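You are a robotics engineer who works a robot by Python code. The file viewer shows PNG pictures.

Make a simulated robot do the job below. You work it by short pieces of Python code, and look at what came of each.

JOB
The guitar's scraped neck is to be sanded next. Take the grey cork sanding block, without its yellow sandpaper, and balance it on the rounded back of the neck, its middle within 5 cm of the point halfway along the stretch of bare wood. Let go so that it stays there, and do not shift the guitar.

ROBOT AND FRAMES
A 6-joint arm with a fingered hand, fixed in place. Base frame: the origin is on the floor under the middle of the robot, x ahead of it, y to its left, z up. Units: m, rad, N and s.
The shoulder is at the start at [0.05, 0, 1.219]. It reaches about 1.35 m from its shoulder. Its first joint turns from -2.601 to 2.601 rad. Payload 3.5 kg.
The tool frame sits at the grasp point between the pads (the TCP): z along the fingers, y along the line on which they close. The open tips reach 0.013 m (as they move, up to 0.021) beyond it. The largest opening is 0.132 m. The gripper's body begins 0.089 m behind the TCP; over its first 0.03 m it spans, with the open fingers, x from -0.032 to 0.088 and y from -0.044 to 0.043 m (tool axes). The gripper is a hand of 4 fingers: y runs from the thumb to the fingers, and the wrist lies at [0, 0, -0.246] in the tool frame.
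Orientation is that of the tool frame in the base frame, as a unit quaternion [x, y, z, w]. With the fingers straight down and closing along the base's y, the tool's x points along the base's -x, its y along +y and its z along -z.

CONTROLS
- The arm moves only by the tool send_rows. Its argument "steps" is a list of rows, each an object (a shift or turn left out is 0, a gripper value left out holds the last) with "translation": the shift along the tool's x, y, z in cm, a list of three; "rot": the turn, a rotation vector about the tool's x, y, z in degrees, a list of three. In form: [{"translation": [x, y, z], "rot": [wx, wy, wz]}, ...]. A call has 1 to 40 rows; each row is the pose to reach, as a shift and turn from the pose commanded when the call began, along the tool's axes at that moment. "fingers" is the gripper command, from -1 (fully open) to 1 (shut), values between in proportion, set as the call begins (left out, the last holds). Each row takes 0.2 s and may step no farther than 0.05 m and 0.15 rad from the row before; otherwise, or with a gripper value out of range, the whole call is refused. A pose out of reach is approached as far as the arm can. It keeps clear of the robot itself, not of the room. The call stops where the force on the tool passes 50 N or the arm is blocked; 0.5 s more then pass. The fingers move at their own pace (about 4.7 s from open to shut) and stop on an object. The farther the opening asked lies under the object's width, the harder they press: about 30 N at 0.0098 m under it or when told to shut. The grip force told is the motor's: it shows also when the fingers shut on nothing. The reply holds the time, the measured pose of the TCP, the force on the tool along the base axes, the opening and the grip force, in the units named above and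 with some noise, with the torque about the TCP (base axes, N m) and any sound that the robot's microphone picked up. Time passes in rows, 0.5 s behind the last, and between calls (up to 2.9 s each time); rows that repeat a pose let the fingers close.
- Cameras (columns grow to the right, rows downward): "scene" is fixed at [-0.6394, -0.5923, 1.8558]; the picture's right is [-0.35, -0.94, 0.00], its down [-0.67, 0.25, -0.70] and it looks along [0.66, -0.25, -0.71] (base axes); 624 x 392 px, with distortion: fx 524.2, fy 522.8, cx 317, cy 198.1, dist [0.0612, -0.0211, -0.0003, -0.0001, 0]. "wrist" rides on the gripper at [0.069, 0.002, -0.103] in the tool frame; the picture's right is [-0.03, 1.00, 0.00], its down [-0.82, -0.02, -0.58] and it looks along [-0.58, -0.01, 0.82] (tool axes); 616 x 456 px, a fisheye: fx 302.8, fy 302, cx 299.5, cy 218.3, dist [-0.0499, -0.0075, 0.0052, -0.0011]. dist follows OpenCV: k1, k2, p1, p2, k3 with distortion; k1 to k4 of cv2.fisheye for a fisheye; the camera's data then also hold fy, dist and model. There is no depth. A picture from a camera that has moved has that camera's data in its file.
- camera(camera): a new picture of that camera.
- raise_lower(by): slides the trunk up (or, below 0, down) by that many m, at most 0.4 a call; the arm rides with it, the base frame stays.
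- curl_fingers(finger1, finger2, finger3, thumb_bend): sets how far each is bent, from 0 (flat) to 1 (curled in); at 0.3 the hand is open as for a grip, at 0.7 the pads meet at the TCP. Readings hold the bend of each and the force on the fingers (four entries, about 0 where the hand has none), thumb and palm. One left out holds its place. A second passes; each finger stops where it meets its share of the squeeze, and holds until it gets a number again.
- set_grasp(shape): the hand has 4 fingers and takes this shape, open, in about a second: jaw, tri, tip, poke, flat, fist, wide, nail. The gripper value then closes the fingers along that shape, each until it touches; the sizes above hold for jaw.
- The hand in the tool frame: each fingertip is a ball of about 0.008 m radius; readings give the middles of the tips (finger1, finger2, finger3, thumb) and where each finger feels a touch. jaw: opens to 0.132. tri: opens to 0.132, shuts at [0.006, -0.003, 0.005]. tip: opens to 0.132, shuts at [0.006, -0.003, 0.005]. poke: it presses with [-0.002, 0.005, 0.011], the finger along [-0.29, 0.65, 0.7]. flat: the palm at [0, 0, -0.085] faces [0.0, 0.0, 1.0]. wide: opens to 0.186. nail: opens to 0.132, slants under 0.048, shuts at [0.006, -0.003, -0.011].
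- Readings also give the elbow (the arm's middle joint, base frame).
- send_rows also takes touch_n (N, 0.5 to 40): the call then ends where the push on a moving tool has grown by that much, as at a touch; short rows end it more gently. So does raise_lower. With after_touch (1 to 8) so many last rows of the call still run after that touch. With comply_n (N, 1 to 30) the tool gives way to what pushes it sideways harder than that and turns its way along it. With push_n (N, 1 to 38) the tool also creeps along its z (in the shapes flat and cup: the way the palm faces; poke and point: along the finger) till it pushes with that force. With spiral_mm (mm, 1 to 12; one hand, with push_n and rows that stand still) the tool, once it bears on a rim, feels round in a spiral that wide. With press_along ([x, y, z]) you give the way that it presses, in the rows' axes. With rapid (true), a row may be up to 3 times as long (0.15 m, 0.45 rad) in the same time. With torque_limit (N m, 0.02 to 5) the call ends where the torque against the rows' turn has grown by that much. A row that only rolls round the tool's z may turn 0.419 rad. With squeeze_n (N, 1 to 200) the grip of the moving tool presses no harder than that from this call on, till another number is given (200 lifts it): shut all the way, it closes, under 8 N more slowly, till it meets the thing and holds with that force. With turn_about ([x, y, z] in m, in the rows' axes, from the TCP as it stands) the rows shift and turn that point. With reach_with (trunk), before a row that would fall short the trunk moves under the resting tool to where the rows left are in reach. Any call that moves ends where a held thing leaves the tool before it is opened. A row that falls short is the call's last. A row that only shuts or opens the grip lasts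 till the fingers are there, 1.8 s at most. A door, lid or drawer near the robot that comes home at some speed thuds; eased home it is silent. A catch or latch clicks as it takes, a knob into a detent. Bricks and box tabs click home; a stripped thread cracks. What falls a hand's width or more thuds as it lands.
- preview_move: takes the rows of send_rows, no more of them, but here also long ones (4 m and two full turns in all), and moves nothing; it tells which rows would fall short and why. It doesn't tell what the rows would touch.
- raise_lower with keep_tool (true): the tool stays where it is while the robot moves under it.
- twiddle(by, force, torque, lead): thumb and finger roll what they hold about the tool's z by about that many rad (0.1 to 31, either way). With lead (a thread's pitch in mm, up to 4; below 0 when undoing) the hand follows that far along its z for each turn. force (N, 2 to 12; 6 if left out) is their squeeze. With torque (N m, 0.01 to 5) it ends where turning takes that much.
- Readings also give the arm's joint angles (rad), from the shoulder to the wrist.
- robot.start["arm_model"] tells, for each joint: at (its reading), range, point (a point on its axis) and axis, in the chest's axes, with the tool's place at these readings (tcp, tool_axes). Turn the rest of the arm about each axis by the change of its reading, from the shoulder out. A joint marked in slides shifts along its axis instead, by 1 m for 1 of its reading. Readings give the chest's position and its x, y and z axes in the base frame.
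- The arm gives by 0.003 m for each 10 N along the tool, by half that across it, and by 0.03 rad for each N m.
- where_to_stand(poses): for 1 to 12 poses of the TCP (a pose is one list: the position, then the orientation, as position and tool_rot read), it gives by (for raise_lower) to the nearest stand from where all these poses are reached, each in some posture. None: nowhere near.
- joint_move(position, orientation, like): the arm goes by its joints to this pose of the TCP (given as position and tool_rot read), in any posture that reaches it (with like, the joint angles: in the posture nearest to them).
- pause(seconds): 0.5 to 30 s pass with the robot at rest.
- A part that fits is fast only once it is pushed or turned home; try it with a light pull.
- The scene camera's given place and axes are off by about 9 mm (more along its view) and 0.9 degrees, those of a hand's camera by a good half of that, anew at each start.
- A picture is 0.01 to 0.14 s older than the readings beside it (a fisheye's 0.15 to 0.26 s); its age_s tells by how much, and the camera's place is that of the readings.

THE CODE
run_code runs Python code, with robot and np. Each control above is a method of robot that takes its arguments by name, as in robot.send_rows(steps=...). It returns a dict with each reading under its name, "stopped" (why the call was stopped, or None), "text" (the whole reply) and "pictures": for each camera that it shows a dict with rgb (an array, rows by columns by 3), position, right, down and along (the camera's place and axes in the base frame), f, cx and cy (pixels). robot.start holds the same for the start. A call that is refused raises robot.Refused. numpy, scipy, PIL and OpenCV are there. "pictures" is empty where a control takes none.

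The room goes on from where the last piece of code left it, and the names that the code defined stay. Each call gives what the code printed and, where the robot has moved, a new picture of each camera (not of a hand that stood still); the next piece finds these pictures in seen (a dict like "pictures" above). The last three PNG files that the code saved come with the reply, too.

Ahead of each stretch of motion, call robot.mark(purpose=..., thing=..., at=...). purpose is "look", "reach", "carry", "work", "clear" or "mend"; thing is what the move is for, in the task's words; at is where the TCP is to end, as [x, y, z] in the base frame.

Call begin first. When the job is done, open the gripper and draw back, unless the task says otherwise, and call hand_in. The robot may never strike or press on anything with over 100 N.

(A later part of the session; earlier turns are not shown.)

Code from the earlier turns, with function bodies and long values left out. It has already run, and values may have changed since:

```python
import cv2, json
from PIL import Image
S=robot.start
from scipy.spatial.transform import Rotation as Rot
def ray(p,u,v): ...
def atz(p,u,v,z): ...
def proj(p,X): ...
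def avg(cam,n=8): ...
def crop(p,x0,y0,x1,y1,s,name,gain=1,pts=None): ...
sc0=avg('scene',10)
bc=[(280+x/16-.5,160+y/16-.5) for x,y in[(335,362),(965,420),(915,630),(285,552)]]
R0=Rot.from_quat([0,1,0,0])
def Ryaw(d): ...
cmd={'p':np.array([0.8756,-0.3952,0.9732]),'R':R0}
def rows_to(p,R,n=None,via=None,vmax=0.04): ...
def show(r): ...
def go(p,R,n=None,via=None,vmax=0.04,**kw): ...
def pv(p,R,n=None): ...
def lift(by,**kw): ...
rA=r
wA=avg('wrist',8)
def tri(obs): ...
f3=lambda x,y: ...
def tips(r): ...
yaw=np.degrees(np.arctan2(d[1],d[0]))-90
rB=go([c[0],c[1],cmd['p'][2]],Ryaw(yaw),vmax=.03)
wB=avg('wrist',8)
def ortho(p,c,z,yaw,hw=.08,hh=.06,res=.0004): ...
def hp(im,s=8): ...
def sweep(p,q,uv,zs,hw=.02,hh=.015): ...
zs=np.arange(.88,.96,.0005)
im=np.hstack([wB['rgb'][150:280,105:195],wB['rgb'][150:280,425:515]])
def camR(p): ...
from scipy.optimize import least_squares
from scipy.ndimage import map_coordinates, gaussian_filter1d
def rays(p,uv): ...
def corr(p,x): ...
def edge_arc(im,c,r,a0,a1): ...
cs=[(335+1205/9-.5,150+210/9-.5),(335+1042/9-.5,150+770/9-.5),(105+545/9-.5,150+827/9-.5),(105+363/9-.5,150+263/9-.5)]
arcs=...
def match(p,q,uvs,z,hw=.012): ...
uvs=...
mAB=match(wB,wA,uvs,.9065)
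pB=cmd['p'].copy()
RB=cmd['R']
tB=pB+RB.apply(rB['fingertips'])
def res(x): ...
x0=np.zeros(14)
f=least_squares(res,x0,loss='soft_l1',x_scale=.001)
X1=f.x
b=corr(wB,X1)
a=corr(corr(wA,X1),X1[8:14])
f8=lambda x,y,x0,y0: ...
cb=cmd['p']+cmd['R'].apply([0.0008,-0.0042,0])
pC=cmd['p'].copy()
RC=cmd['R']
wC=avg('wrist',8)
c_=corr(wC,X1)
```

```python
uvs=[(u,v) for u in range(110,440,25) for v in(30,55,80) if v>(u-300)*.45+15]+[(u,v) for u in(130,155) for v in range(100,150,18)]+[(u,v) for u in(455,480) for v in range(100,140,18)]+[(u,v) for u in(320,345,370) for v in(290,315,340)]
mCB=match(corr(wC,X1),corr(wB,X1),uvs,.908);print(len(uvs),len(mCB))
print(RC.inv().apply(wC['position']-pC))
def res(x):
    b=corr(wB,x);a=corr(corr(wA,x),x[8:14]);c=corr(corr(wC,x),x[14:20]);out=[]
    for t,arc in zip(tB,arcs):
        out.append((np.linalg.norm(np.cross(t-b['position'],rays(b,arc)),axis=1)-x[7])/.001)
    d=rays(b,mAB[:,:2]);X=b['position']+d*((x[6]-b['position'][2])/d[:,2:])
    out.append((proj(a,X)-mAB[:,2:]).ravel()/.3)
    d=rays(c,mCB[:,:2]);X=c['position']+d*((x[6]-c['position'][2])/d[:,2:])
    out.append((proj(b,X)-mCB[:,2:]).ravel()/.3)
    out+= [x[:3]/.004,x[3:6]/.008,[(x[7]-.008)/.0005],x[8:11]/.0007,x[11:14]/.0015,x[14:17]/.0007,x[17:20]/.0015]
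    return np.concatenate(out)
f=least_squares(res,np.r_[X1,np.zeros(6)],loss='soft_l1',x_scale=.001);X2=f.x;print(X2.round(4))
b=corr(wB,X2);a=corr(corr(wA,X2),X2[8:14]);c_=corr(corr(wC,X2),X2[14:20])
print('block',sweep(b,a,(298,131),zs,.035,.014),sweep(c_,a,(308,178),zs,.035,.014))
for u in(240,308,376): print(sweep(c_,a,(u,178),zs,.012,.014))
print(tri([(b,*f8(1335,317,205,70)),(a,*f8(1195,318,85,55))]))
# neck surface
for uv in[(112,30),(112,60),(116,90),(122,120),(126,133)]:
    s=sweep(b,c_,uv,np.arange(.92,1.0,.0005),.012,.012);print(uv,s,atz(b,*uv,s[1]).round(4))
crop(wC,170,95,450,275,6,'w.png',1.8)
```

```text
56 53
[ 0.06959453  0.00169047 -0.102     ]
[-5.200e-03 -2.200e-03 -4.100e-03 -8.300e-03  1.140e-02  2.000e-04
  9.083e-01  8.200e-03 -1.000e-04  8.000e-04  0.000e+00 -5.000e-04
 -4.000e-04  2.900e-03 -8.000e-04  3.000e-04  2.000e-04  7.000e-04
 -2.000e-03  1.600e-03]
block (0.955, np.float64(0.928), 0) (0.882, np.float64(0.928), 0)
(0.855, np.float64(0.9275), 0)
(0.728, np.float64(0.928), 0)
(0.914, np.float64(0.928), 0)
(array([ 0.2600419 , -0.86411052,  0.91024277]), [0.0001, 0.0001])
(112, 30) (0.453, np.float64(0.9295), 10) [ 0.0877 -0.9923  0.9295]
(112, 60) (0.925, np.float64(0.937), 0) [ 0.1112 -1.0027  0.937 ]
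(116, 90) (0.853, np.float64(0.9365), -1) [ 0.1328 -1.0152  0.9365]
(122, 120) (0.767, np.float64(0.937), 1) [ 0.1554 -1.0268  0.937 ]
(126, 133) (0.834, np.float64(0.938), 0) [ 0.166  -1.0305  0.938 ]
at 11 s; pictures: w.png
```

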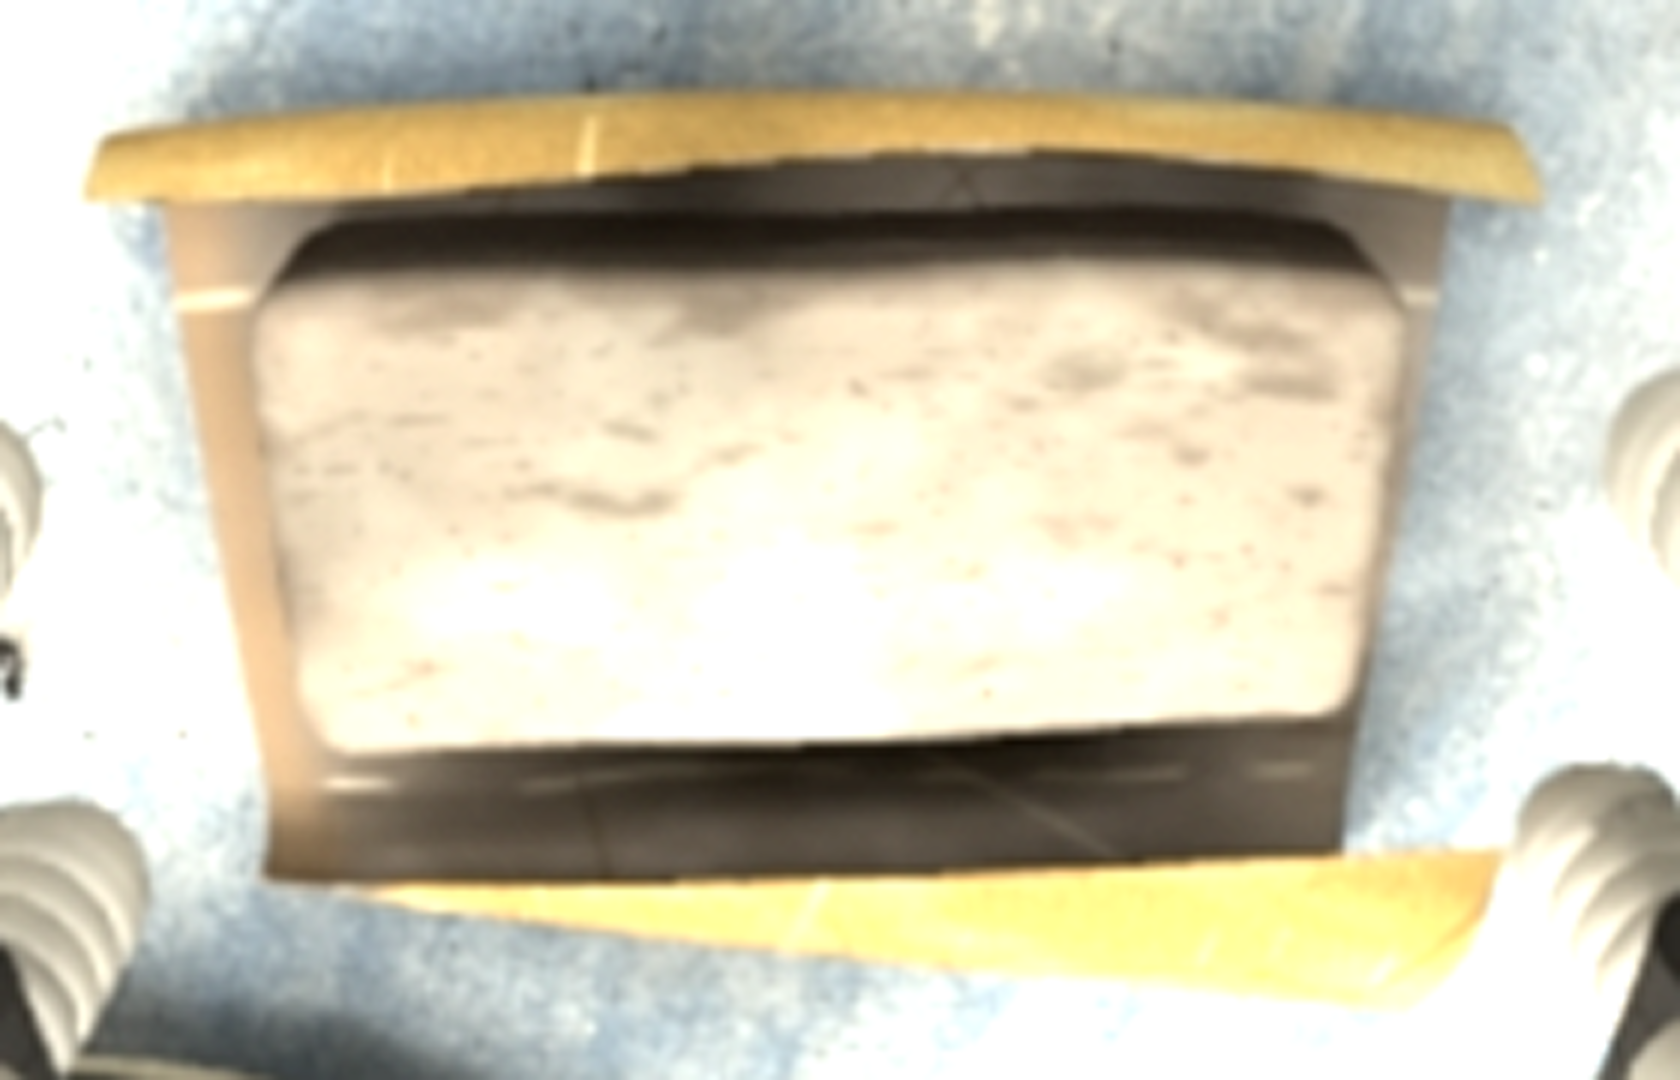

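```python
cmd['p'][2]=0.957
robot.mark(purpose='reach',thing='grey cork sanding block',at=[float(cb[0]),float(cb[1]),0.926])
rD=lift(-0.031,touch_n=3);pD=cmd['p'].copy()
wD=avg('wrist',8)
crop(wD,100,90,520,330,4,'w.png',1.4)
```

```text
clock: 13.9
position: [0.2441, -0.9217, 0.926]
tool_rot: [0.254, 0.967, 0.001, -0.001]
wrist_force: [0.4, 0.3, -1.1]
wrist_torque: [0.01, 0.01, -0.03]
grip_width: 0.1119
grasp_force: 0.0
shape: jaw
bend: [0.35, 0.35, 0.35, 0.36]
finger forces: [0.1, 0.1, 0.1, 0.0, 0.0, 0.0]
fingertips: [[0.0179, 0.0653, 0.0052], [-0.018, 0.0649, 0.0054], [-0.0175, -0.0643, 0.0048], [0.0178, -0.0647, 0.0049]]
joint angles: [1.363, 0.0, 0.199, 0.264, 0.0, -1.573, -2.423]
elbow: [0.2221, -0.823, 1.1713]
trunk travel left (down, up): [-0.838, 0.132]
chest position: [-0.0011, 0.0012, 1.1726]
chest axes: [[1.0, 0.0, 0.0], [0.0, 1.0, 0.0], [0.0, 0.0, 1.0]]
at 14 s; pictures: scene, wrist, w.png
```

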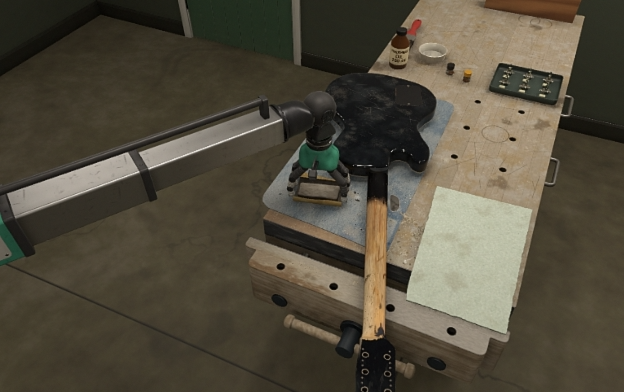

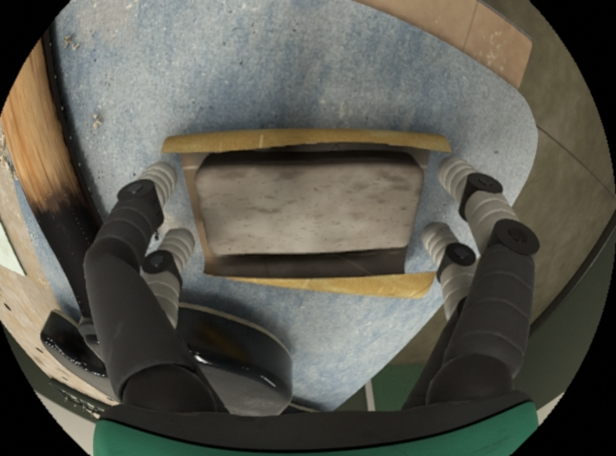

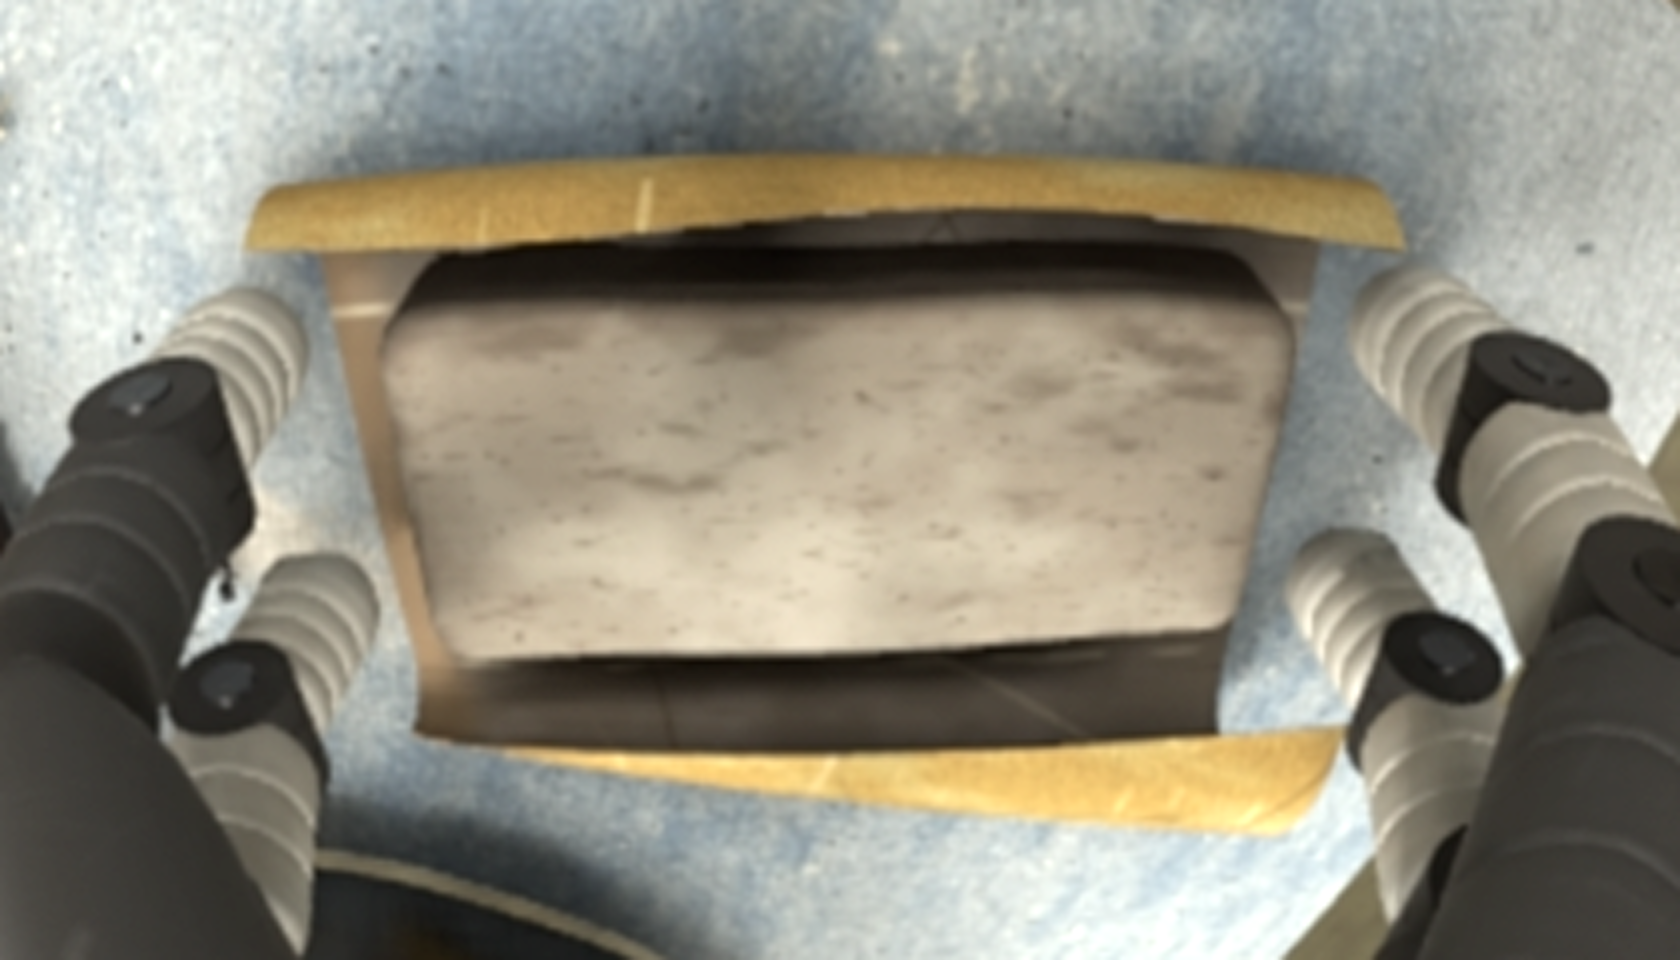

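```python
still=lambda n:[{'translation':[0,0,0],'rot':[0,0,0]}]*n
rE=robot.send_rows(steps=still(5),fingers=1,squeeze_n=6);print(rE['text'])
wE=avg('wrist',6)
crop(wE,100,90,520,330,4,'w.png',1.4)
```

```text
clock: 16.0
position: [0.2441, -0.9217, 0.926]
tool_rot: [0.254, 0.967, 0.001, -0.001]
wrist_force: [-0.4, 0.0, 0.2]
mean force: [0.03, 0.02, 0.04]
wrist_torque: [-0.04, 0.02, 0.0]
grip_width: 0.0957
grasp_force: 6.1
shape: jaw
bend: [0.42, 0.41, 0.4, 0.41]
finger forces: [6.0, 5.2, 6.9, 0.1, 4.2, 0.0]
fingertips: [[0.0171, 0.054, 0.0048], [-0.0178, 0.0554, 0.0054], [-0.0179, -0.0577, 0.0049], [0.0183, -0.0569, 0.0058]]
touch: [[0.0163, 0.0493, 0.0056], [-0.0178, 0.0489, 0.005], [-0.0193, -0.0521, 0.0048], [0.0167, -0.0507, 0.0047]]
joint angles: [1.363, 0.0, 0.199, 0.264, 0.0, -1.573, -2.423]
elbow: [0.2221, -0.823, 1.1713]
joints allow a turn about the tool's z of: [5.411, -0.524]
trunk travel left (down, up): [-0.838, 0.132]
chest position: [-0.0011, 0.0012, 1.1727]
chest axes: [[1.0, 0.0, 0.0], [0.0, 1.0, 0.0], [0.0, 0.0, 1.0]]
at 16 s; pictures: scene, wrist, w.png
```

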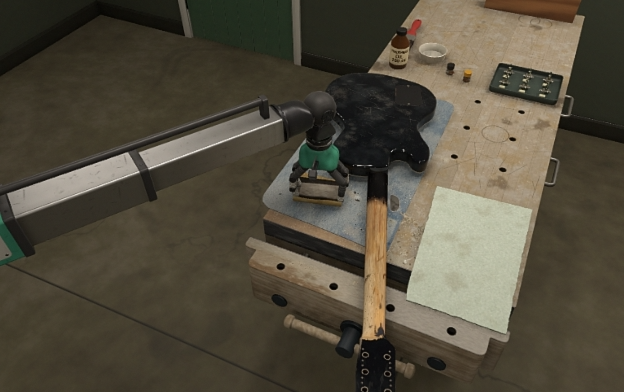

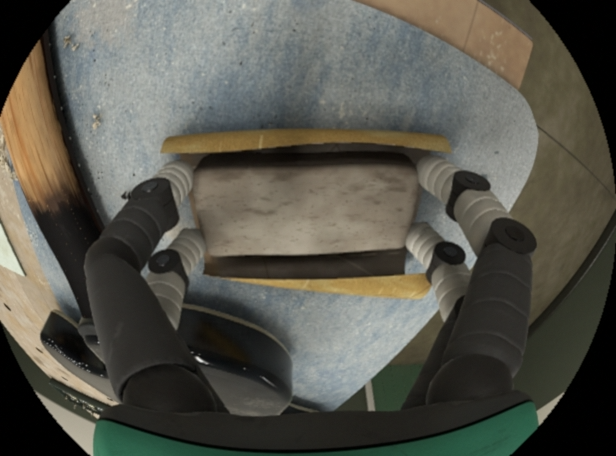

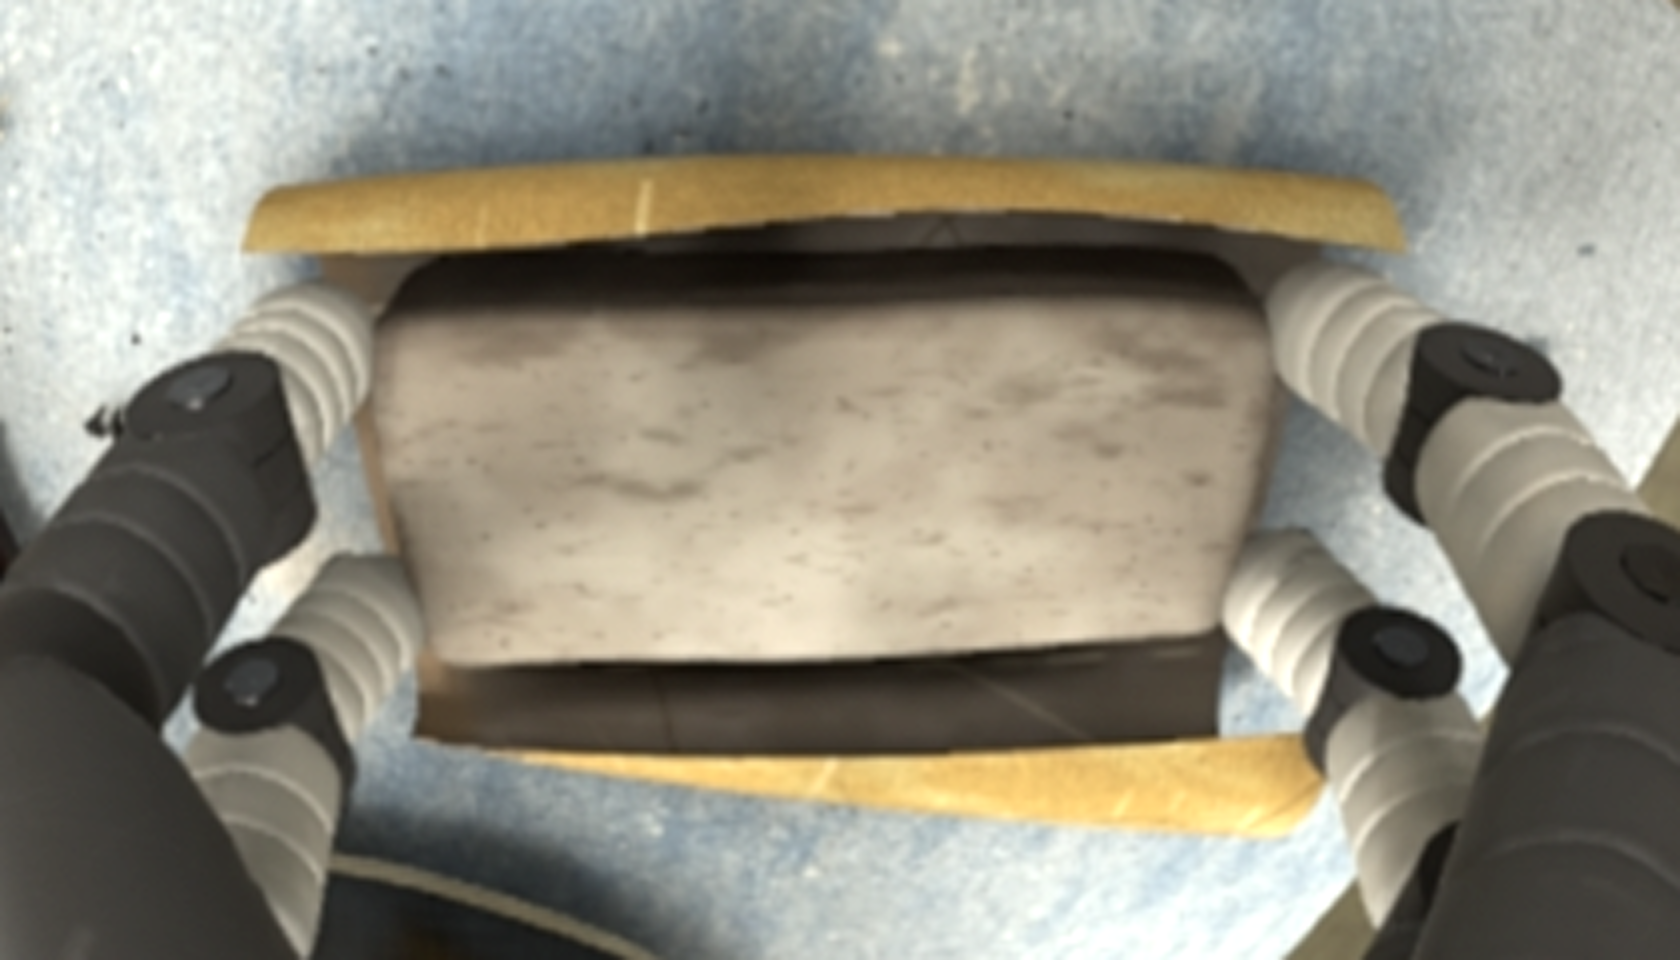

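```python
W=[];U=[]
for s_,w_,z in[((841,581),(1242,355),.9083),((1066,578),(582,468),.9083),((1071,600),(545,390),.9083),((808,626),(1311,178),.9075),((791,655),(1338,80),.906),
               ((893,515),(1125,595),.936),((1037,549),(683,547),.917)]:
    W.append(atz(b,*f3(*w_),z));U.append(f3(*s_))
Ry=Ryaw(yaw)
for (ox,oy),uv in zip([(1195,768),(220,782),(232,298),(1190,320)],bc):
    W.append(np.array([pB[0],pB[1],.927])+Ry.apply([-(oy-550)*1e-4,(ox-750)*1e-4,0]));U.append(uv)
tA=tips(rA);W+= [tA[0],tA[3]];U+=[(225+198/12-.5,110+517/12-.5),(225+938/12-.5,110+582/12-.5)]
t0=tips(S);W+=[t0[0],t0[3]];U+=[f3(148,269),f3(309,242)]
W=np.array(W);U=np.array(U)
g=least_squares(lambda x:np.r_[(proj(corr(sc0,x),W)-U).ravel()/.5,x[:3]/.007,x[3:]/.012],np.zeros(6),loss='soft_l1',x_scale=.001);XS=g.x;print(XS.round(4),(g.fun[:-6]*.5).round(1))
s_=corr(sc0,XS)
for z in(.93,.94,.95):
    e0=atz(s_,377,198.5,z);e1=atz(s_,373,339.3,z);print(z,e0.round(4),e1.round(4),((e0+e1)/2).round(4),np.linalg.norm(e1-e0),np.degrees(np.arctan2(*(e0-e1)[1::-1])))
mid=(atz(s_,377,198.5,.938)+atz(s_,373,339.3,.938))/2
o1=ortho(s_,mid,.925,-26,.07,.27,.0005);o2=ortho(b,mid,.925,-26,.07,.27,.0005)
o=np.hstack([o1,o2]).copy();o[:,140]=(255,0,0);o[:,421]=(255,0,0);o[540]=(255,0,0)
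Image.fromarray(o).save('o.png')
```

```text
[ 0.0013  0.0007  0.0203 -0.0044 -0.0027 -0.003 ] [ 0.5  0.1 -0.1  0.6  0.1  0.5  0.5 -0.1  0.3 -0.6  0.9 -0.7 -0.7  0.3
  0.1 -0.5 -0.8 -0.4 -0.7  0.1  0.3  0.1 -0.3 -0.1 -0.2  0.3 -0.4  0.2
  0.3 -0. ]
0.93 [ 0.1636 -1.0442  0.93  ] [-0.1799 -0.877   0.93  ] [-0.0081 -0.9606  0.93  ] 0.38195791912432014 -25.95321776226015
0.94 [ 0.1549 -1.0393  0.94  ] [-0.1848 -0.8739  0.94  ] [-0.0149 -0.9566  0.94  ] 0.3777646779429721 -25.953217762260177
0.95 [ 0.1462 -1.0344  0.95  ] [-0.1897 -0.8709  0.95  ] [-0.0217 -0.9526  0.95  ] 0.3735714367616239 -25.953217762260145
at 16 s; pictures: o.png
```

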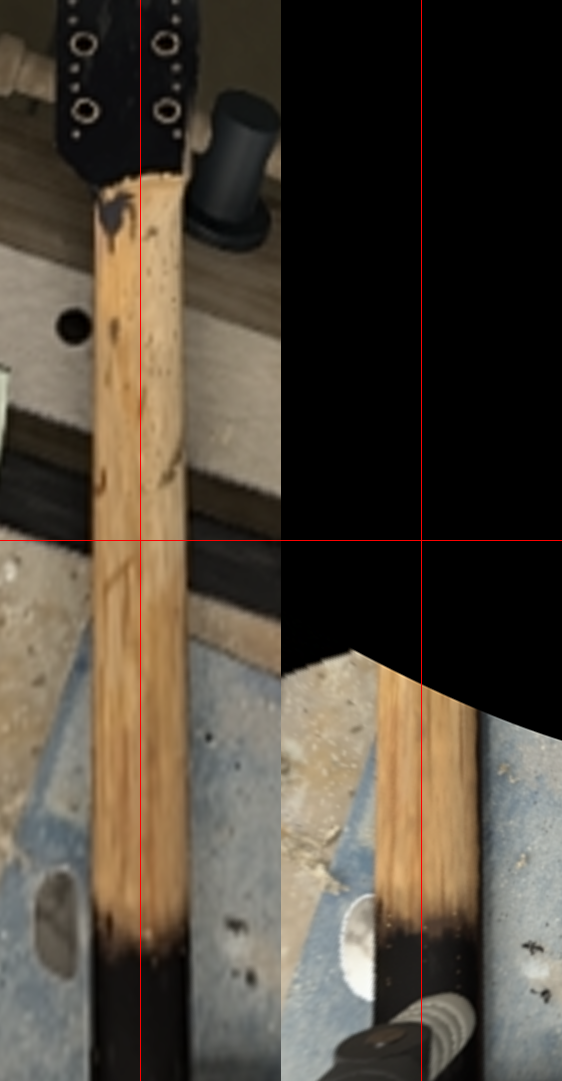

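```python
robot.mark(purpose='carry',thing='grey cork sanding block',at=[-0.013,-0.955,0.954])
rF=lift(0.06);pF=cmd['p'].copy();RF=cmd['R']
wF=avg('wrist',8)
tgt=np.array([mid[0],mid[1],cmd['p'][2]])+Ryaw(-26).apply([0,0.0025,0])
pv(tgt,Ryaw(-26))
```

```text
clock: 17.3
position: [0.2426, -0.9221, 0.9871]
tool_rot: [0.254, 0.967, 0.001, -0.001]
wrist_force: [0.0, 0.1, 0.0]
wrist_torque: [-0.02, 0.04, -0.03]
grip_width: 0.0957
grasp_force: 5.8
shape: jaw
bend: [0.42, 0.41, 0.4, 0.41]
finger forces: [6.0, 5.1, 6.9, 0.0, 4.2, 0.0]
fingertips: [[0.0171, 0.054, 0.0048], [-0.0178, 0.0554, 0.0054], [-0.0179, -0.0577, 0.0049], [0.0183, -0.0569, 0.0058]]
touch: [[0.017, 0.0499, 0.0055], [-0.0181, 0.049, 0.0049], [-0.0185, -0.052, 0.0057], [0.0172, -0.0512, 0.0049]]
joint angles: [1.363, 0.0, 0.199, 0.264, 0.0, -1.573, -2.423]
elbow: [0.2243, -0.8247, 1.2336]
trunk travel left (down, up): [-0.898, 0.072]
chest position: [-0.0001, -0.0003, 1.2339]
chest axes: [[1.0, 0.0, 0.0], [0.0, 1.0, 0.0], [0.0, 0.0, 1.0]]
[-0.012 -0.955  0.986] every row is in reach
at 17 s; pictures: scene, wrist
```

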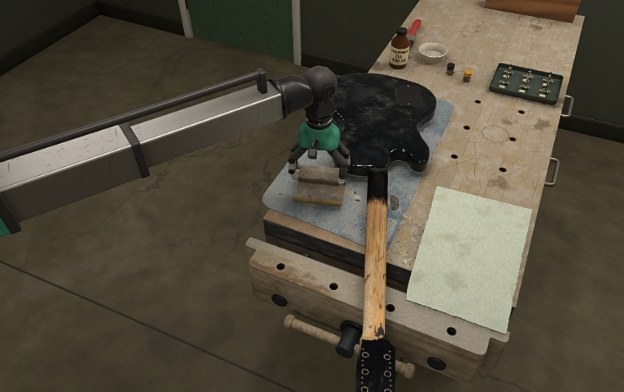

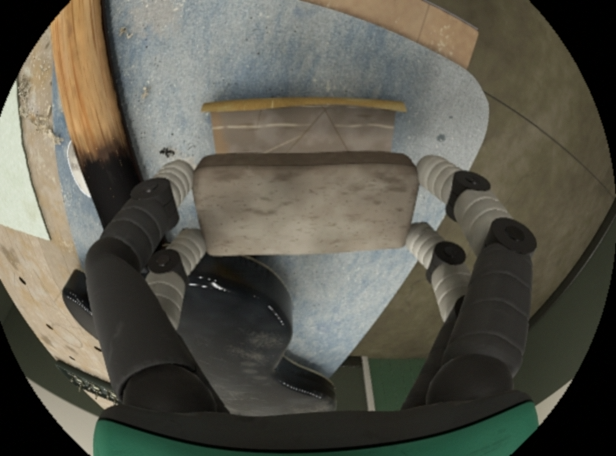

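```python
rG=go(tgt,Ryaw(-26),vmax=.03);pG=cmd['p'].copy();RG=cmd['R']
wG=avg('wrist',10);sG=avg('scene',8)
print(RG.inv().apply(wG['position']-pG))
crop(wG,0,0,616,456,3,'w.png',1.2)
```

```text
clock: 20.5
position: [-0.0129, -0.9558, 0.9873]
tool_rot: [0.225, 0.974, 0.0, 0.001]
wrist_force: [0.0, 0.8, -0.7]
wrist_torque: [-0.01, 0.01, 0.0]
grip_width: 0.0957
grasp_force: 5.9
shape: jaw
bend: [0.42, 0.41, 0.4, 0.41]
finger forces: [6.0, 5.1, 6.8, 0.0, 4.2, 0.1]
fingertips: [[0.0171, 0.054, 0.0048], [-0.0178, 0.0554, 0.0054], [-0.0179, -0.0577, 0.0049], [0.0183, -0.0569, 0.0058]]
touch: [[0.0173, 0.0489, 0.0048], [-0.018, 0.0491, 0.0051], [-0.0195, -0.0518, 0.0045], [0.017, -0.0509, 0.0055]]
joint angles: [1.637, 0.0, 0.209, 0.269, 0.002, -1.571, -2.756]
elbow: [-0.0047, -0.8574, 1.2336]
joints allow a turn about the tool's z of: [5.76, -0.175]
trunk travel left (down, up): [-0.898, 0.072]
chest position: [-0.0001, -0.0003, 1.2338]
chest axes: [[1.0, 0.0, 0.0], [0.0, 1.0, 0.0], [0.0, 0.0, 1.0]]
[ 0.06949201  0.00054934 -0.1034    ]
at 20 s; pictures: scene, wrist, w.png
```

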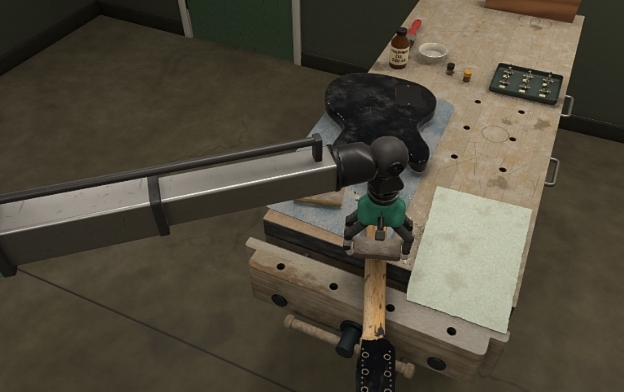

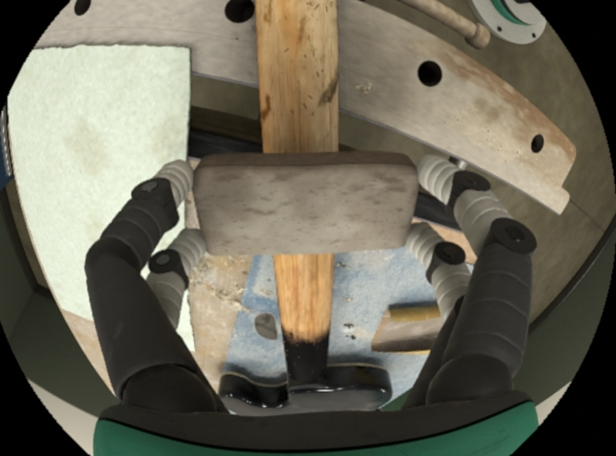

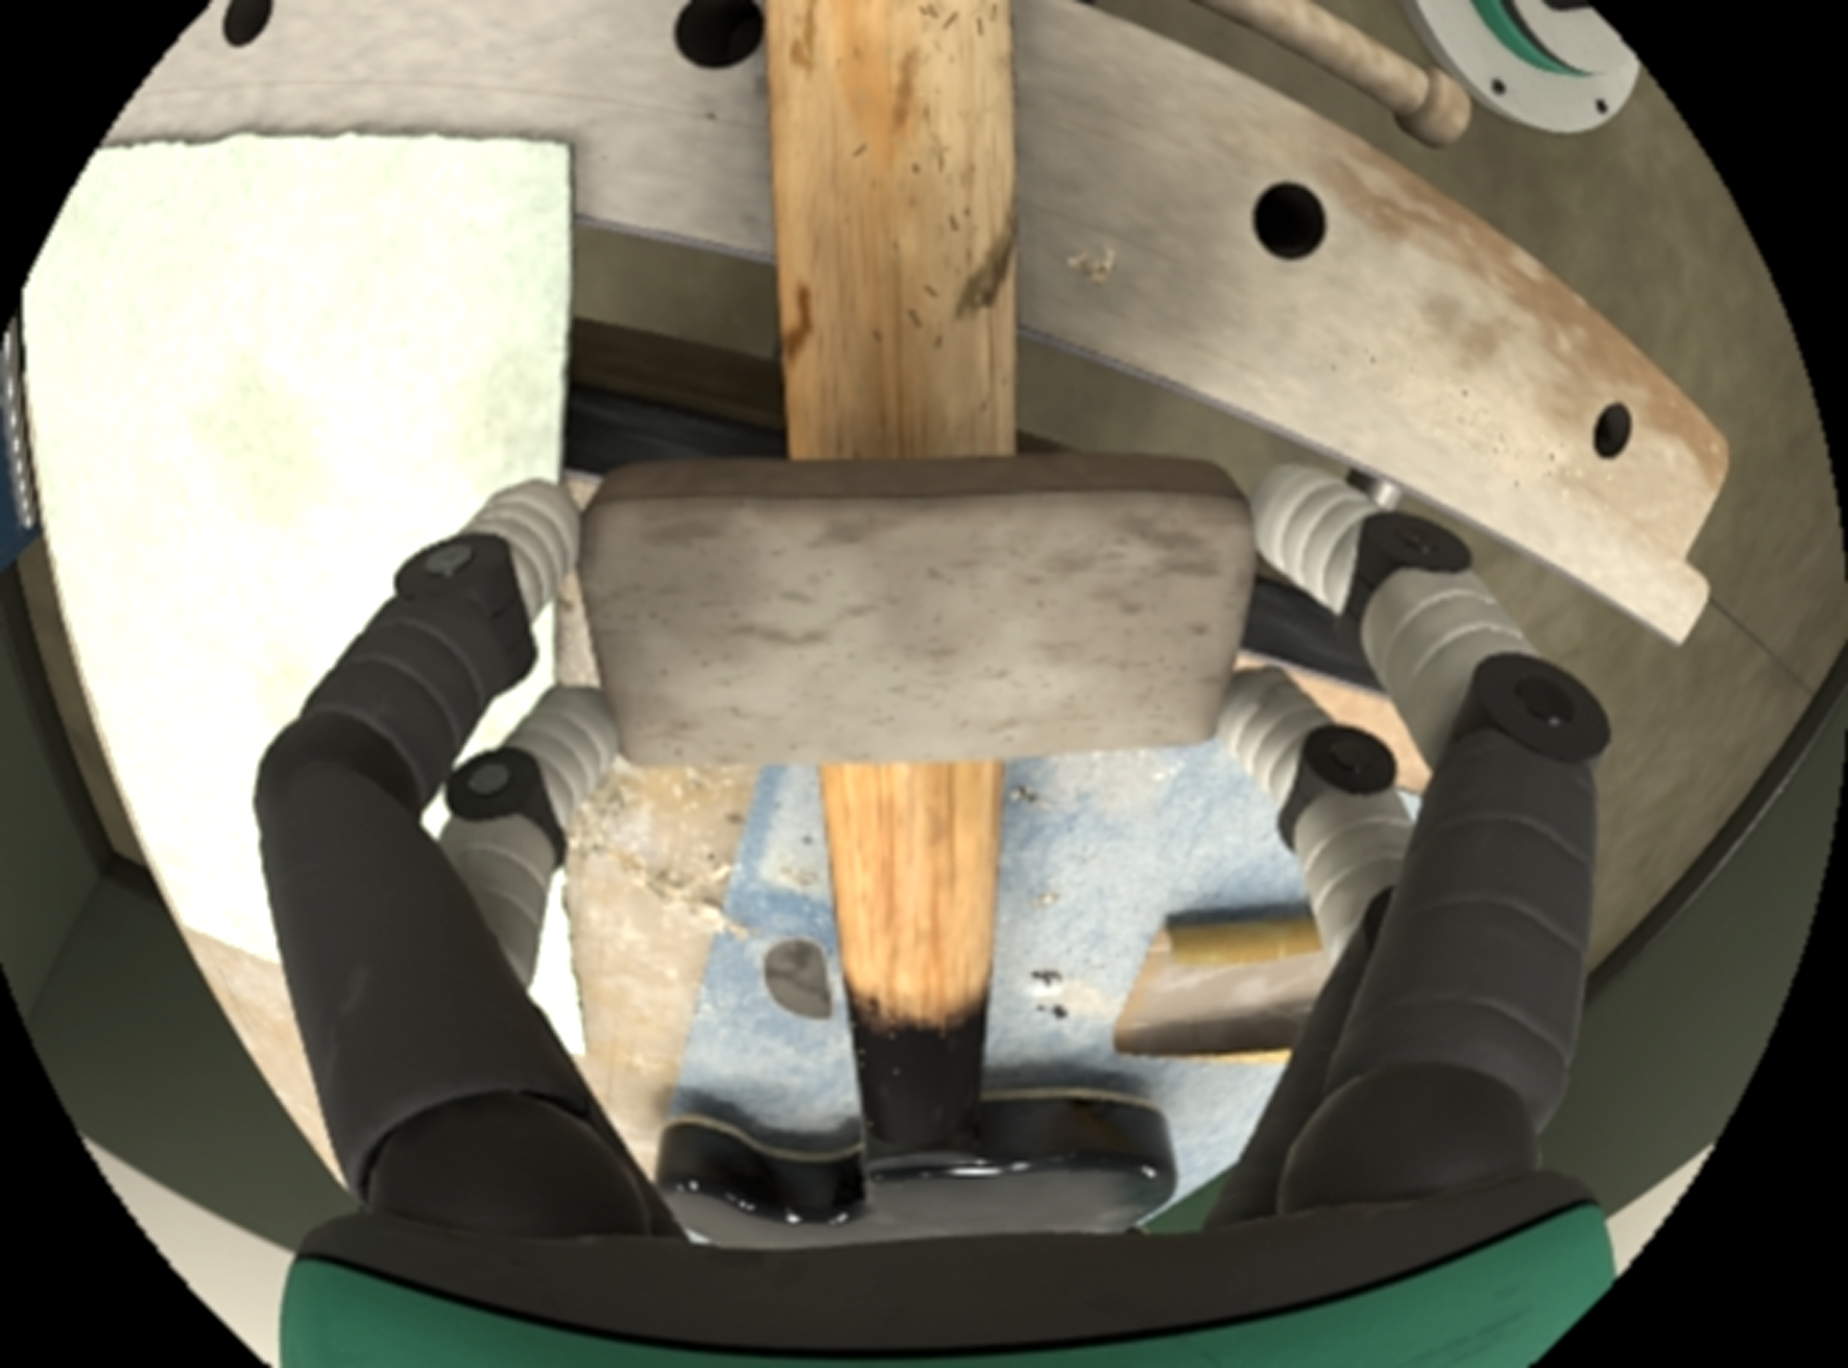

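```python
# camera fixed in tool frame
Tc=RB.inv().apply(b['position']-pB);Rc=RB.inv()*camR(b);print(Tc)
def incam(w,p,R):
    q=dict(w);q['position']=np.array(p)+R.apply(Tc);q['right'],q['down'],q['along']=(R*Rc).as_matrix().T;return q
def hedge(im,u,v,hw=3):
    t=np.arange(u-hw,u+hw,.05)
    g=np.stack([np.mean([map_coordinates(im[...,k].astype(float),[np.full_like(t,v+dv),t],order=3) for dv in(-1,0,1)],0) for k in range(3)])
    return t[np.linalg.norm(gaussian_filter1d(g,8,axis=1,order=1,mode='nearest'),axis=0).argmax()]
g_=incam(wG,pG,RG)
vs=list(range(8,150,10))+list(range(260,325,10))
Lu=np.interp(vs,[0,90,150,256,325],[254.5,258.5,262.5,273,281]);Ru=np.interp(vs,[0,90,150,256,325],[337,338.5,338,334,329.5])
E=np.array([(hedge(wG['rgb'],l,v),hedge(wG['rgb'],r_,v),v) for l,r_,v in zip(Lu,Ru,vs)])
for zz in(.915,.92,.925):
    L=np.array([RG.inv().apply(atz(g_,l,v,zz)-pG) for l,_,v in E]);Rr=np.array([RG.inv().apply(atz(g_,r_,v,zz)-pG) for _,r_,v in E])
    pl=np.polyfit(L[:,0],L[:,1],1);pr=np.polyfit(Rr[:,0],Rr[:,1],1)
    print(zz,pl.round(5),pr.round(5),'centre',(pl+pr)/2,'w',pr[1]-pl[1],np.std(L[:,1]-np.polyval(pl,L[:,0])),np.std(Rr[:,1]-np.polyval(pr,Rr[:,0])))
f6=lambda x,y:(330+x/6-.5,160+y/6-.5)
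for s1,w1 in[((326,692),(800,315)),((228,700),(985,283)),((268,770),(903,85)),((314,825),(803,45))]:
    print(tri([(s_,*f6(*s1)),(g_,*f3(*w1))]))
o=ortho(g_,pG,pG[2]+.001,-26,.07,.04,.0001).copy();o[:,700]=(255,0,0);Image.fromarray(o).save('o.png')
```

```text
[ 0.07389869 -0.00408954 -0.10437003]
0.915 [-6.000e-05 -2.609e-02] [-0.02102  0.02026] centre [-0.01054    -0.00291249] w 0.04635286660682727 0.0005015841410708104 0.0006407150392794226
0.92 [-6.000e-05 -2.546e-02] [-0.02102  0.01961] centre [-0.01054    -0.00292384] w 0.045075445576343486 0.00048728340374186446 0.0006224475209725232
0.925 [-6.000e-05 -2.483e-02] [-0.02102  0.01896] centre [-0.01054    -0.00293519] w 0.04379802454585975 0.00047298266641288277 0.0006041800026656616
(array([-0.05459238, -0.9576384 ,  0.93860264]), [0.0008, 0.0008])
(array([-0.04395219, -0.92629522,  0.9347057 ]), [0.0003, 0.0003])
(array([-0.0823954 , -0.92295307,  0.9459464 ]), [0.0001, 0.0001])
(array([-0.09775513, -0.93420164,  0.92874829]), [0.0003, 0.0003])
at 20 s; pictures: o.png
```

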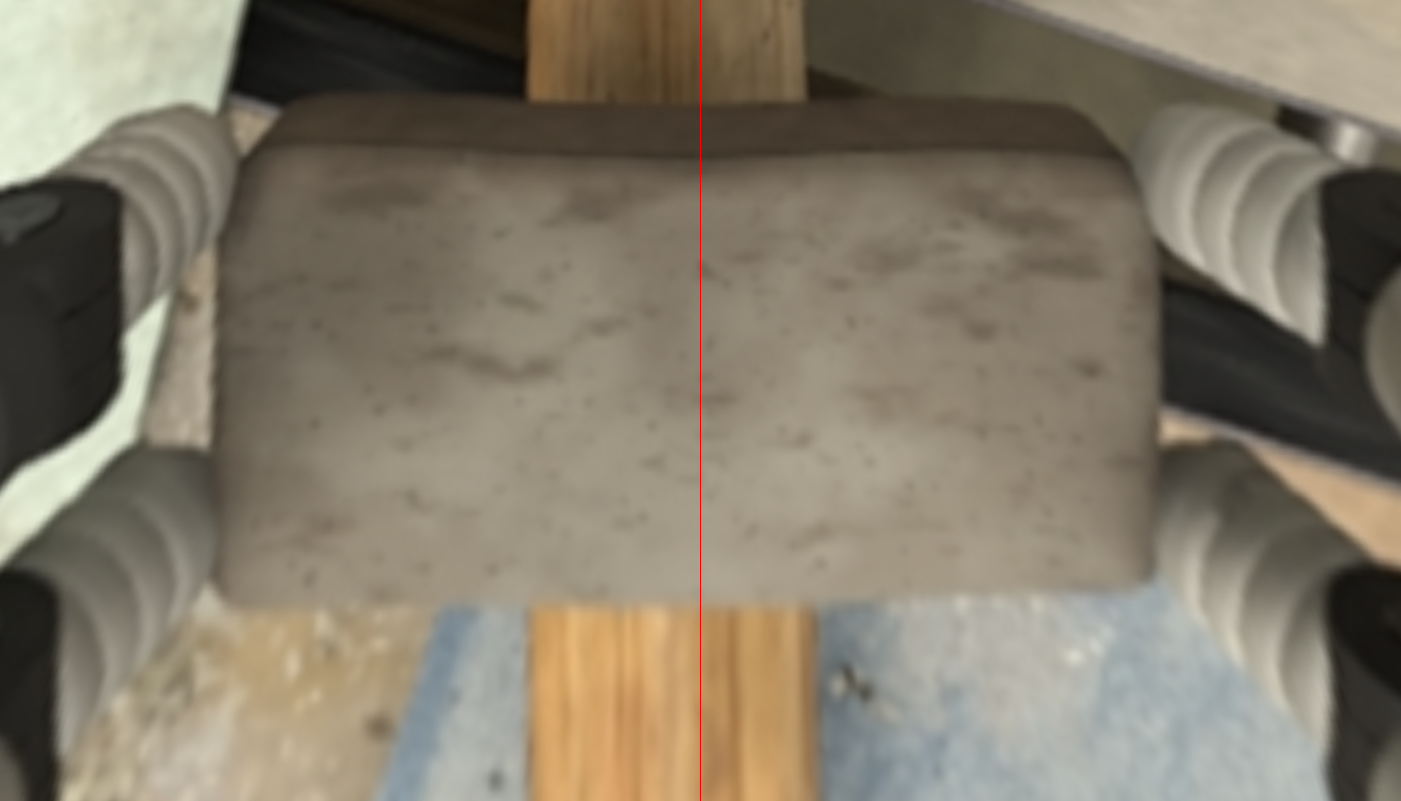

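```python
print(np.c_[L[:,0],L[:,1],Rr[:,1],(L[:,1]+Rr[:,1])/2].round(4))
# refine poses of F and G on the mat
def refine(w,p,R,uvs):
    q=incam(w,p,R);m=match(q,b,uvs,X2[6])
    d=rays(b,m[:,2:]);X=b['position']+d*((X2[6]-b['position'][2])/d[:,2:])
    f=least_squares(lambda x:np.r_[(proj(corr(q,x),X)-m[:,:2]).ravel()/.3,x[:3]/.001,x[3:]/.002],np.zeros(6),loss='soft_l1',x_scale=.001)
    print(len(m),f.x.round(4));return corr(q,f.x)
f_=refine(wF,pF,RF,[(u,v) for u in range(140,420,25) for v in(30,55,75) if v>(u-280)*.45+15]+[(150,100),(165,125),(440,110),(450,130),(330,290),(350,310)])
N0=np.array([pG[0],pG[1],0]);ea=RG.apply([-1,0,0]);eb=RG.apply([0,1,0])
def gray(p): return cv2.cvtColor(p['rgb'],cv2.COLOR_RGB2GRAY).astype(np.float32)
def samp(p,X):
    uv=proj(p,X.reshape(-1,3)).reshape(*X.shape[:2],2).astype(np.float32);return cv2.remap(np.log(gray(p)+5),uv[...,0],uv[...,1],cv2.INTER_CUBIC)
def surf(x,a0,a1,b0=-.012,b1=.016):
    bb,aa=np.meshgrid(np.arange(b0,b1,.0004)-.002,np.arange(a0,a1,.0005))
    zz=x[0]+x[1]*(aa-(a0+a1)/2)-(x[3]-np.sqrt(np.maximum(x[3]**2-(bb-x[2])**2,1e-8)))
    return N0+aa[...,None]*ea+bb[...,None]*eb+zz[...,None]*np.array([0,0,1.])
def ncc(x,views,a0,a1):
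    X=surf(x,a0,a1);I=[]
    for p in views:
        g=samp(p,X);g=cv2.GaussianBlur(g,(0,0),1)-cv2.GaussianBlur(g,(0,0),5);g=g[4:-4,4:-4];I.append((g-g.mean())/g.std())
    return -np.mean([(I[i]*I[j]).mean() for i in range(len(I)) for j in range(i)])
from scipy.optimize import minimize
for a0,a1,views in[(.095,.135,[b,f_]),(.135,.18,[b,f_,c_,a]),(.095,.135,[b,f_,g_]),(.135,.18,[b,f_,c_,a,g_]),(.075,.1,[b,g_])]:
    z0=min((ncc([z,0,-.002,.025],views,a0,a1),z) for z in np.arange(.93,.955,.0005))[1]
    m=minimize(lambda y:ncc([y[0]*1e-3,y[1]*.02,y[2]*1e-3,y[3]*2e-3],views,a0,a1),[z0*1e3,0,-2,12.5],method='Nelder-Mead',options={'initial_simplex':np.array([z0*1e3,0,-2,12.5])+np.r_[np.zeros((1,4)),np.eye(4)],'xatol':.05,'fatol':1e-4})
    print(a0,a1,len(views),(m.x*[1e-3,.02,1e-3,2e-3]).round(4),round(m.fun,3))
```

```text
[[ 0.0906 -0.0251  0.0173 -0.0039]
 [ 0.0845 -0.0246  0.0172 -0.0037]
 [ 0.0786 -0.0246  0.0175 -0.0035]
 [ 0.0727 -0.0246  0.0175 -0.0035]
 [ 0.0668 -0.0246  0.0178 -0.0034]
 [ 0.061  -0.0247  0.0177 -0.0035]
 [ 0.0552 -0.0246  0.0174 -0.0036]
 [ 0.0493 -0.0245  0.0174 -0.0036]
 [ 0.0435 -0.0247  0.0173 -0.0037]
 [ 0.0376 -0.025   0.0183 -0.0034]
 [ 0.0316 -0.0251  0.0186 -0.0032]
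 [ 0.0256 -0.0252  0.0189 -0.0032]
 [ 0.0194 -0.0249  0.0187 -0.0031]
 [ 0.0131 -0.025   0.0189 -0.003 ]
 [ 0.0067 -0.0252  0.0194 -0.0029]
 [-0.0832 -0.0253  0.0213 -0.002 ]
 [-0.0941 -0.0251  0.019  -0.0031]
 [-0.1057 -0.0258  0.0211 -0.0023]
 [-0.1182 -0.0257  0.0207 -0.0025]
 [-0.1318 -0.0239  0.0227 -0.0006]
 [-0.1466 -0.0238  0.0224 -0.0007]
 [-0.1629 -0.0244  0.023  -0.0007]]
33 [ 0.0001  0.0018 -0.0021  0.0001 -0.0028  0.0021]
0.095 0.135 2 [ 0.9371  0.0114 -0.001   0.043 ] -0.987
0.135 0.18 4 [ 9.376e-01  6.900e-03 -6.000e-04  4.750e-02] -0.932
0.095 0.135 3 [ 0.9357  0.021  -0.0031  0.0877] -0.857
0.135 0.18 5 [0.9369 0.022  0.0013 0.1007] -0.792
0.075 0.1 2 [ 0.9588  0.1823 -0.001   0.0126] -0.135
at 20 s; pictures: none, as the robot has not moved
```

```python
t2=cmd['p']+RG.apply([0,-0.0016,0])
robot.mark(purpose='carry',thing='grey cork sanding block',at=[float(t2[0]),float(t2[1]),0.953])
r=go(t2,RG,n=2)
wG2=avg('wrist',10);pG2=cmd['p'].copy()
rH=lift(-0.021);pH=cmd['p'].copy()
wH=avg('wrist',10)
def neckline(w,p,zz=.922):
    q=incam(w,p,RG);out=[]
    for aa in np.r_[np.arange(-.082,-.017,.004),np.arange(.085,.16,.005)]:
        row=[]
        for bb in(-.025,.0195+.021*aa):
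            u,v=proj(q,N0+aa*ea+bb*eb+[0,0,zz])[0]
            row.append(RG.inv().apply(atz(q,hedge(w['rgb'],u,v,3),v,zz)-p)[1])
        out.append([aa,*row])
    out=np.array(out);cen=out[:,1:].mean(1)
    f=least_squares(lambda k:(k[0]+k[1]*out[:,0]-cen)/.0002,[0,0],loss='soft_l1')
    return f.x.round(5),np.median(out[:16,2]-out[:16,1]).round(5)
print(neckline(wG,pG),neckline(wG2,pG2),neckline(wH,pH))
print(wG['position'],wG2['position'],wH['position'])
g2=incam(wG2,pG2,RG);h_=incam(wH,pH,RG)
for uv in[(300,30),(300,55),(300,80),(300,105),(300,125),(375,90),(440,75),(230,290)]:
    best=[]
    for z in np.arange(.89,.96,.0005):
        c=atz(h_,*uv,z);A_=hp(ortho(h_,c,z,-26,.012,.012,.0002),12);B_=hp(ortho(g2,c,z,-26,.013,.012,.0002),12)
        m=cv2.matchTemplate(B_,A_,cv2.TM_CCOEFF_NORMED);best.append((round(float(m.max()),4),round(z,4),int(m.argmax())-5))
    print(uv,max(best))
crop(wH,0,0,616,456,3,'w.png',1.1)
```

```text
clock: 21.1
position: [-0.0133, -0.9571, 0.9872]
tool_rot: [0.224, 0.975, 0.0, 0.001]
wrist_force: [-0.5, -1.2, -0.3]
wrist_torque: [0.02, 0.02, -0.01]
grip_width: 0.0957
grasp_force: 5.6
shape: jaw
bend: [0.42, 0.41, 0.4, 0.41]
finger forces: [5.9, 5.1, 6.8, 0.1, 4.2, 0.1]
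fingertips: [[0.0171, 0.054, 0.0048], [-0.0178, 0.0554, 0.0054], [-0.0179, -0.0577, 0.0049], [0.0183, -0.0569, 0.0058]]
touch: [[0.0167, 0.0493, 0.0058], [-0.0179, 0.049, 0.005], [-0.019, -0.0513, 0.0056], [0.0166, -0.0506, 0.0046]]
joint angles: [1.637, 0.0, 0.209, 0.269, 0.002, -1.571, -2.756]
elbow: [-0.0061, -0.8563, 1.2301]
joints allow a turn about the tool's z of: [5.76, -0.175]
trunk travel left (down, up): [-0.898, 0.072]
chest position: [-0.0001, -0.0004, 1.2338]
chest axes: [[1.0, 0.0, 0.0], [0.0, 1.0, 0.0001], [0.0, -0.0001, 1.0]]
clock: 22.0
position: [-0.0139, -0.9571, 0.9653]
tool_rot: [0.224, 0.975, 0.0, 0.001]
wrist_force: [0.2, -0.2, 0.2]
wrist_torque: [0.02, 0.01, 0.0]
grip_width: 0.0957
grasp_force: 6.2
shape: jaw
bend: [0.42, 0.41, 0.4, 0.41]
finger forces: [5.9, 5.1, 6.9, 0.0, 4.1, 0.1]
fingertips: [[0.0171, 0.054, 0.0048], [-0.0178, 0.0554, 0.0054], [-0.0179, -0.0577, 0.0049], [0.0183, -0.0569, 0.0058]]
touch: [[0.0167, 0.0487, 0.0053], [-0.0174, 0.0495, 0.0046], [-0.0188, -0.0524, 0.004], [0.0167, -0.0506, 0.0054]]
joint angles: [1.637, 0.0, 0.209, 0.269, 0.002, -1.571, -2.756]
elbow: [-0.0056, -0.8569, 1.2113]
trunk travel left (down, up): [-0.877, 0.093]
chest position: [-0.0004, -0.0002, 1.2118]
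chest axes: [[1.0, 0.0, 0.0], [0.0, 1.0, 0.0], [0.0, 0.0, 1.0]]
(array([-0.00292,  0.01049]), np.float64(0.04316)) (array([-0.00239,  0.00559]), np.float64(0.04326)) (array([-0.00164,  0.00495]), np.float64(0.04328))
[-0.0747 -0.9242  1.0894] [-0.0756 -0.9245  1.0887] [-0.0765 -0.9258  1.0679]
(300, 30) (0.9538, np.float64(0.9375), -5)
(300, 55) (0.9248, np.float64(0.9455), -4)
(300, 80) (0.8697, np.float64(0.93), -5)
(300, 105) (0.8623, np.float64(0.937), -5)
(300, 125) (0.85, np.float64(0.9365), -4)
(375, 90) (0.6724, np.float64(0.9595), 0)
(440, 75) (0.9762, np.float64(0.9235), 1)
(230, 290) (0.9311, np.float64(0.9065), -5)
at 22 s; pictures: scene, wrist, w.png
```

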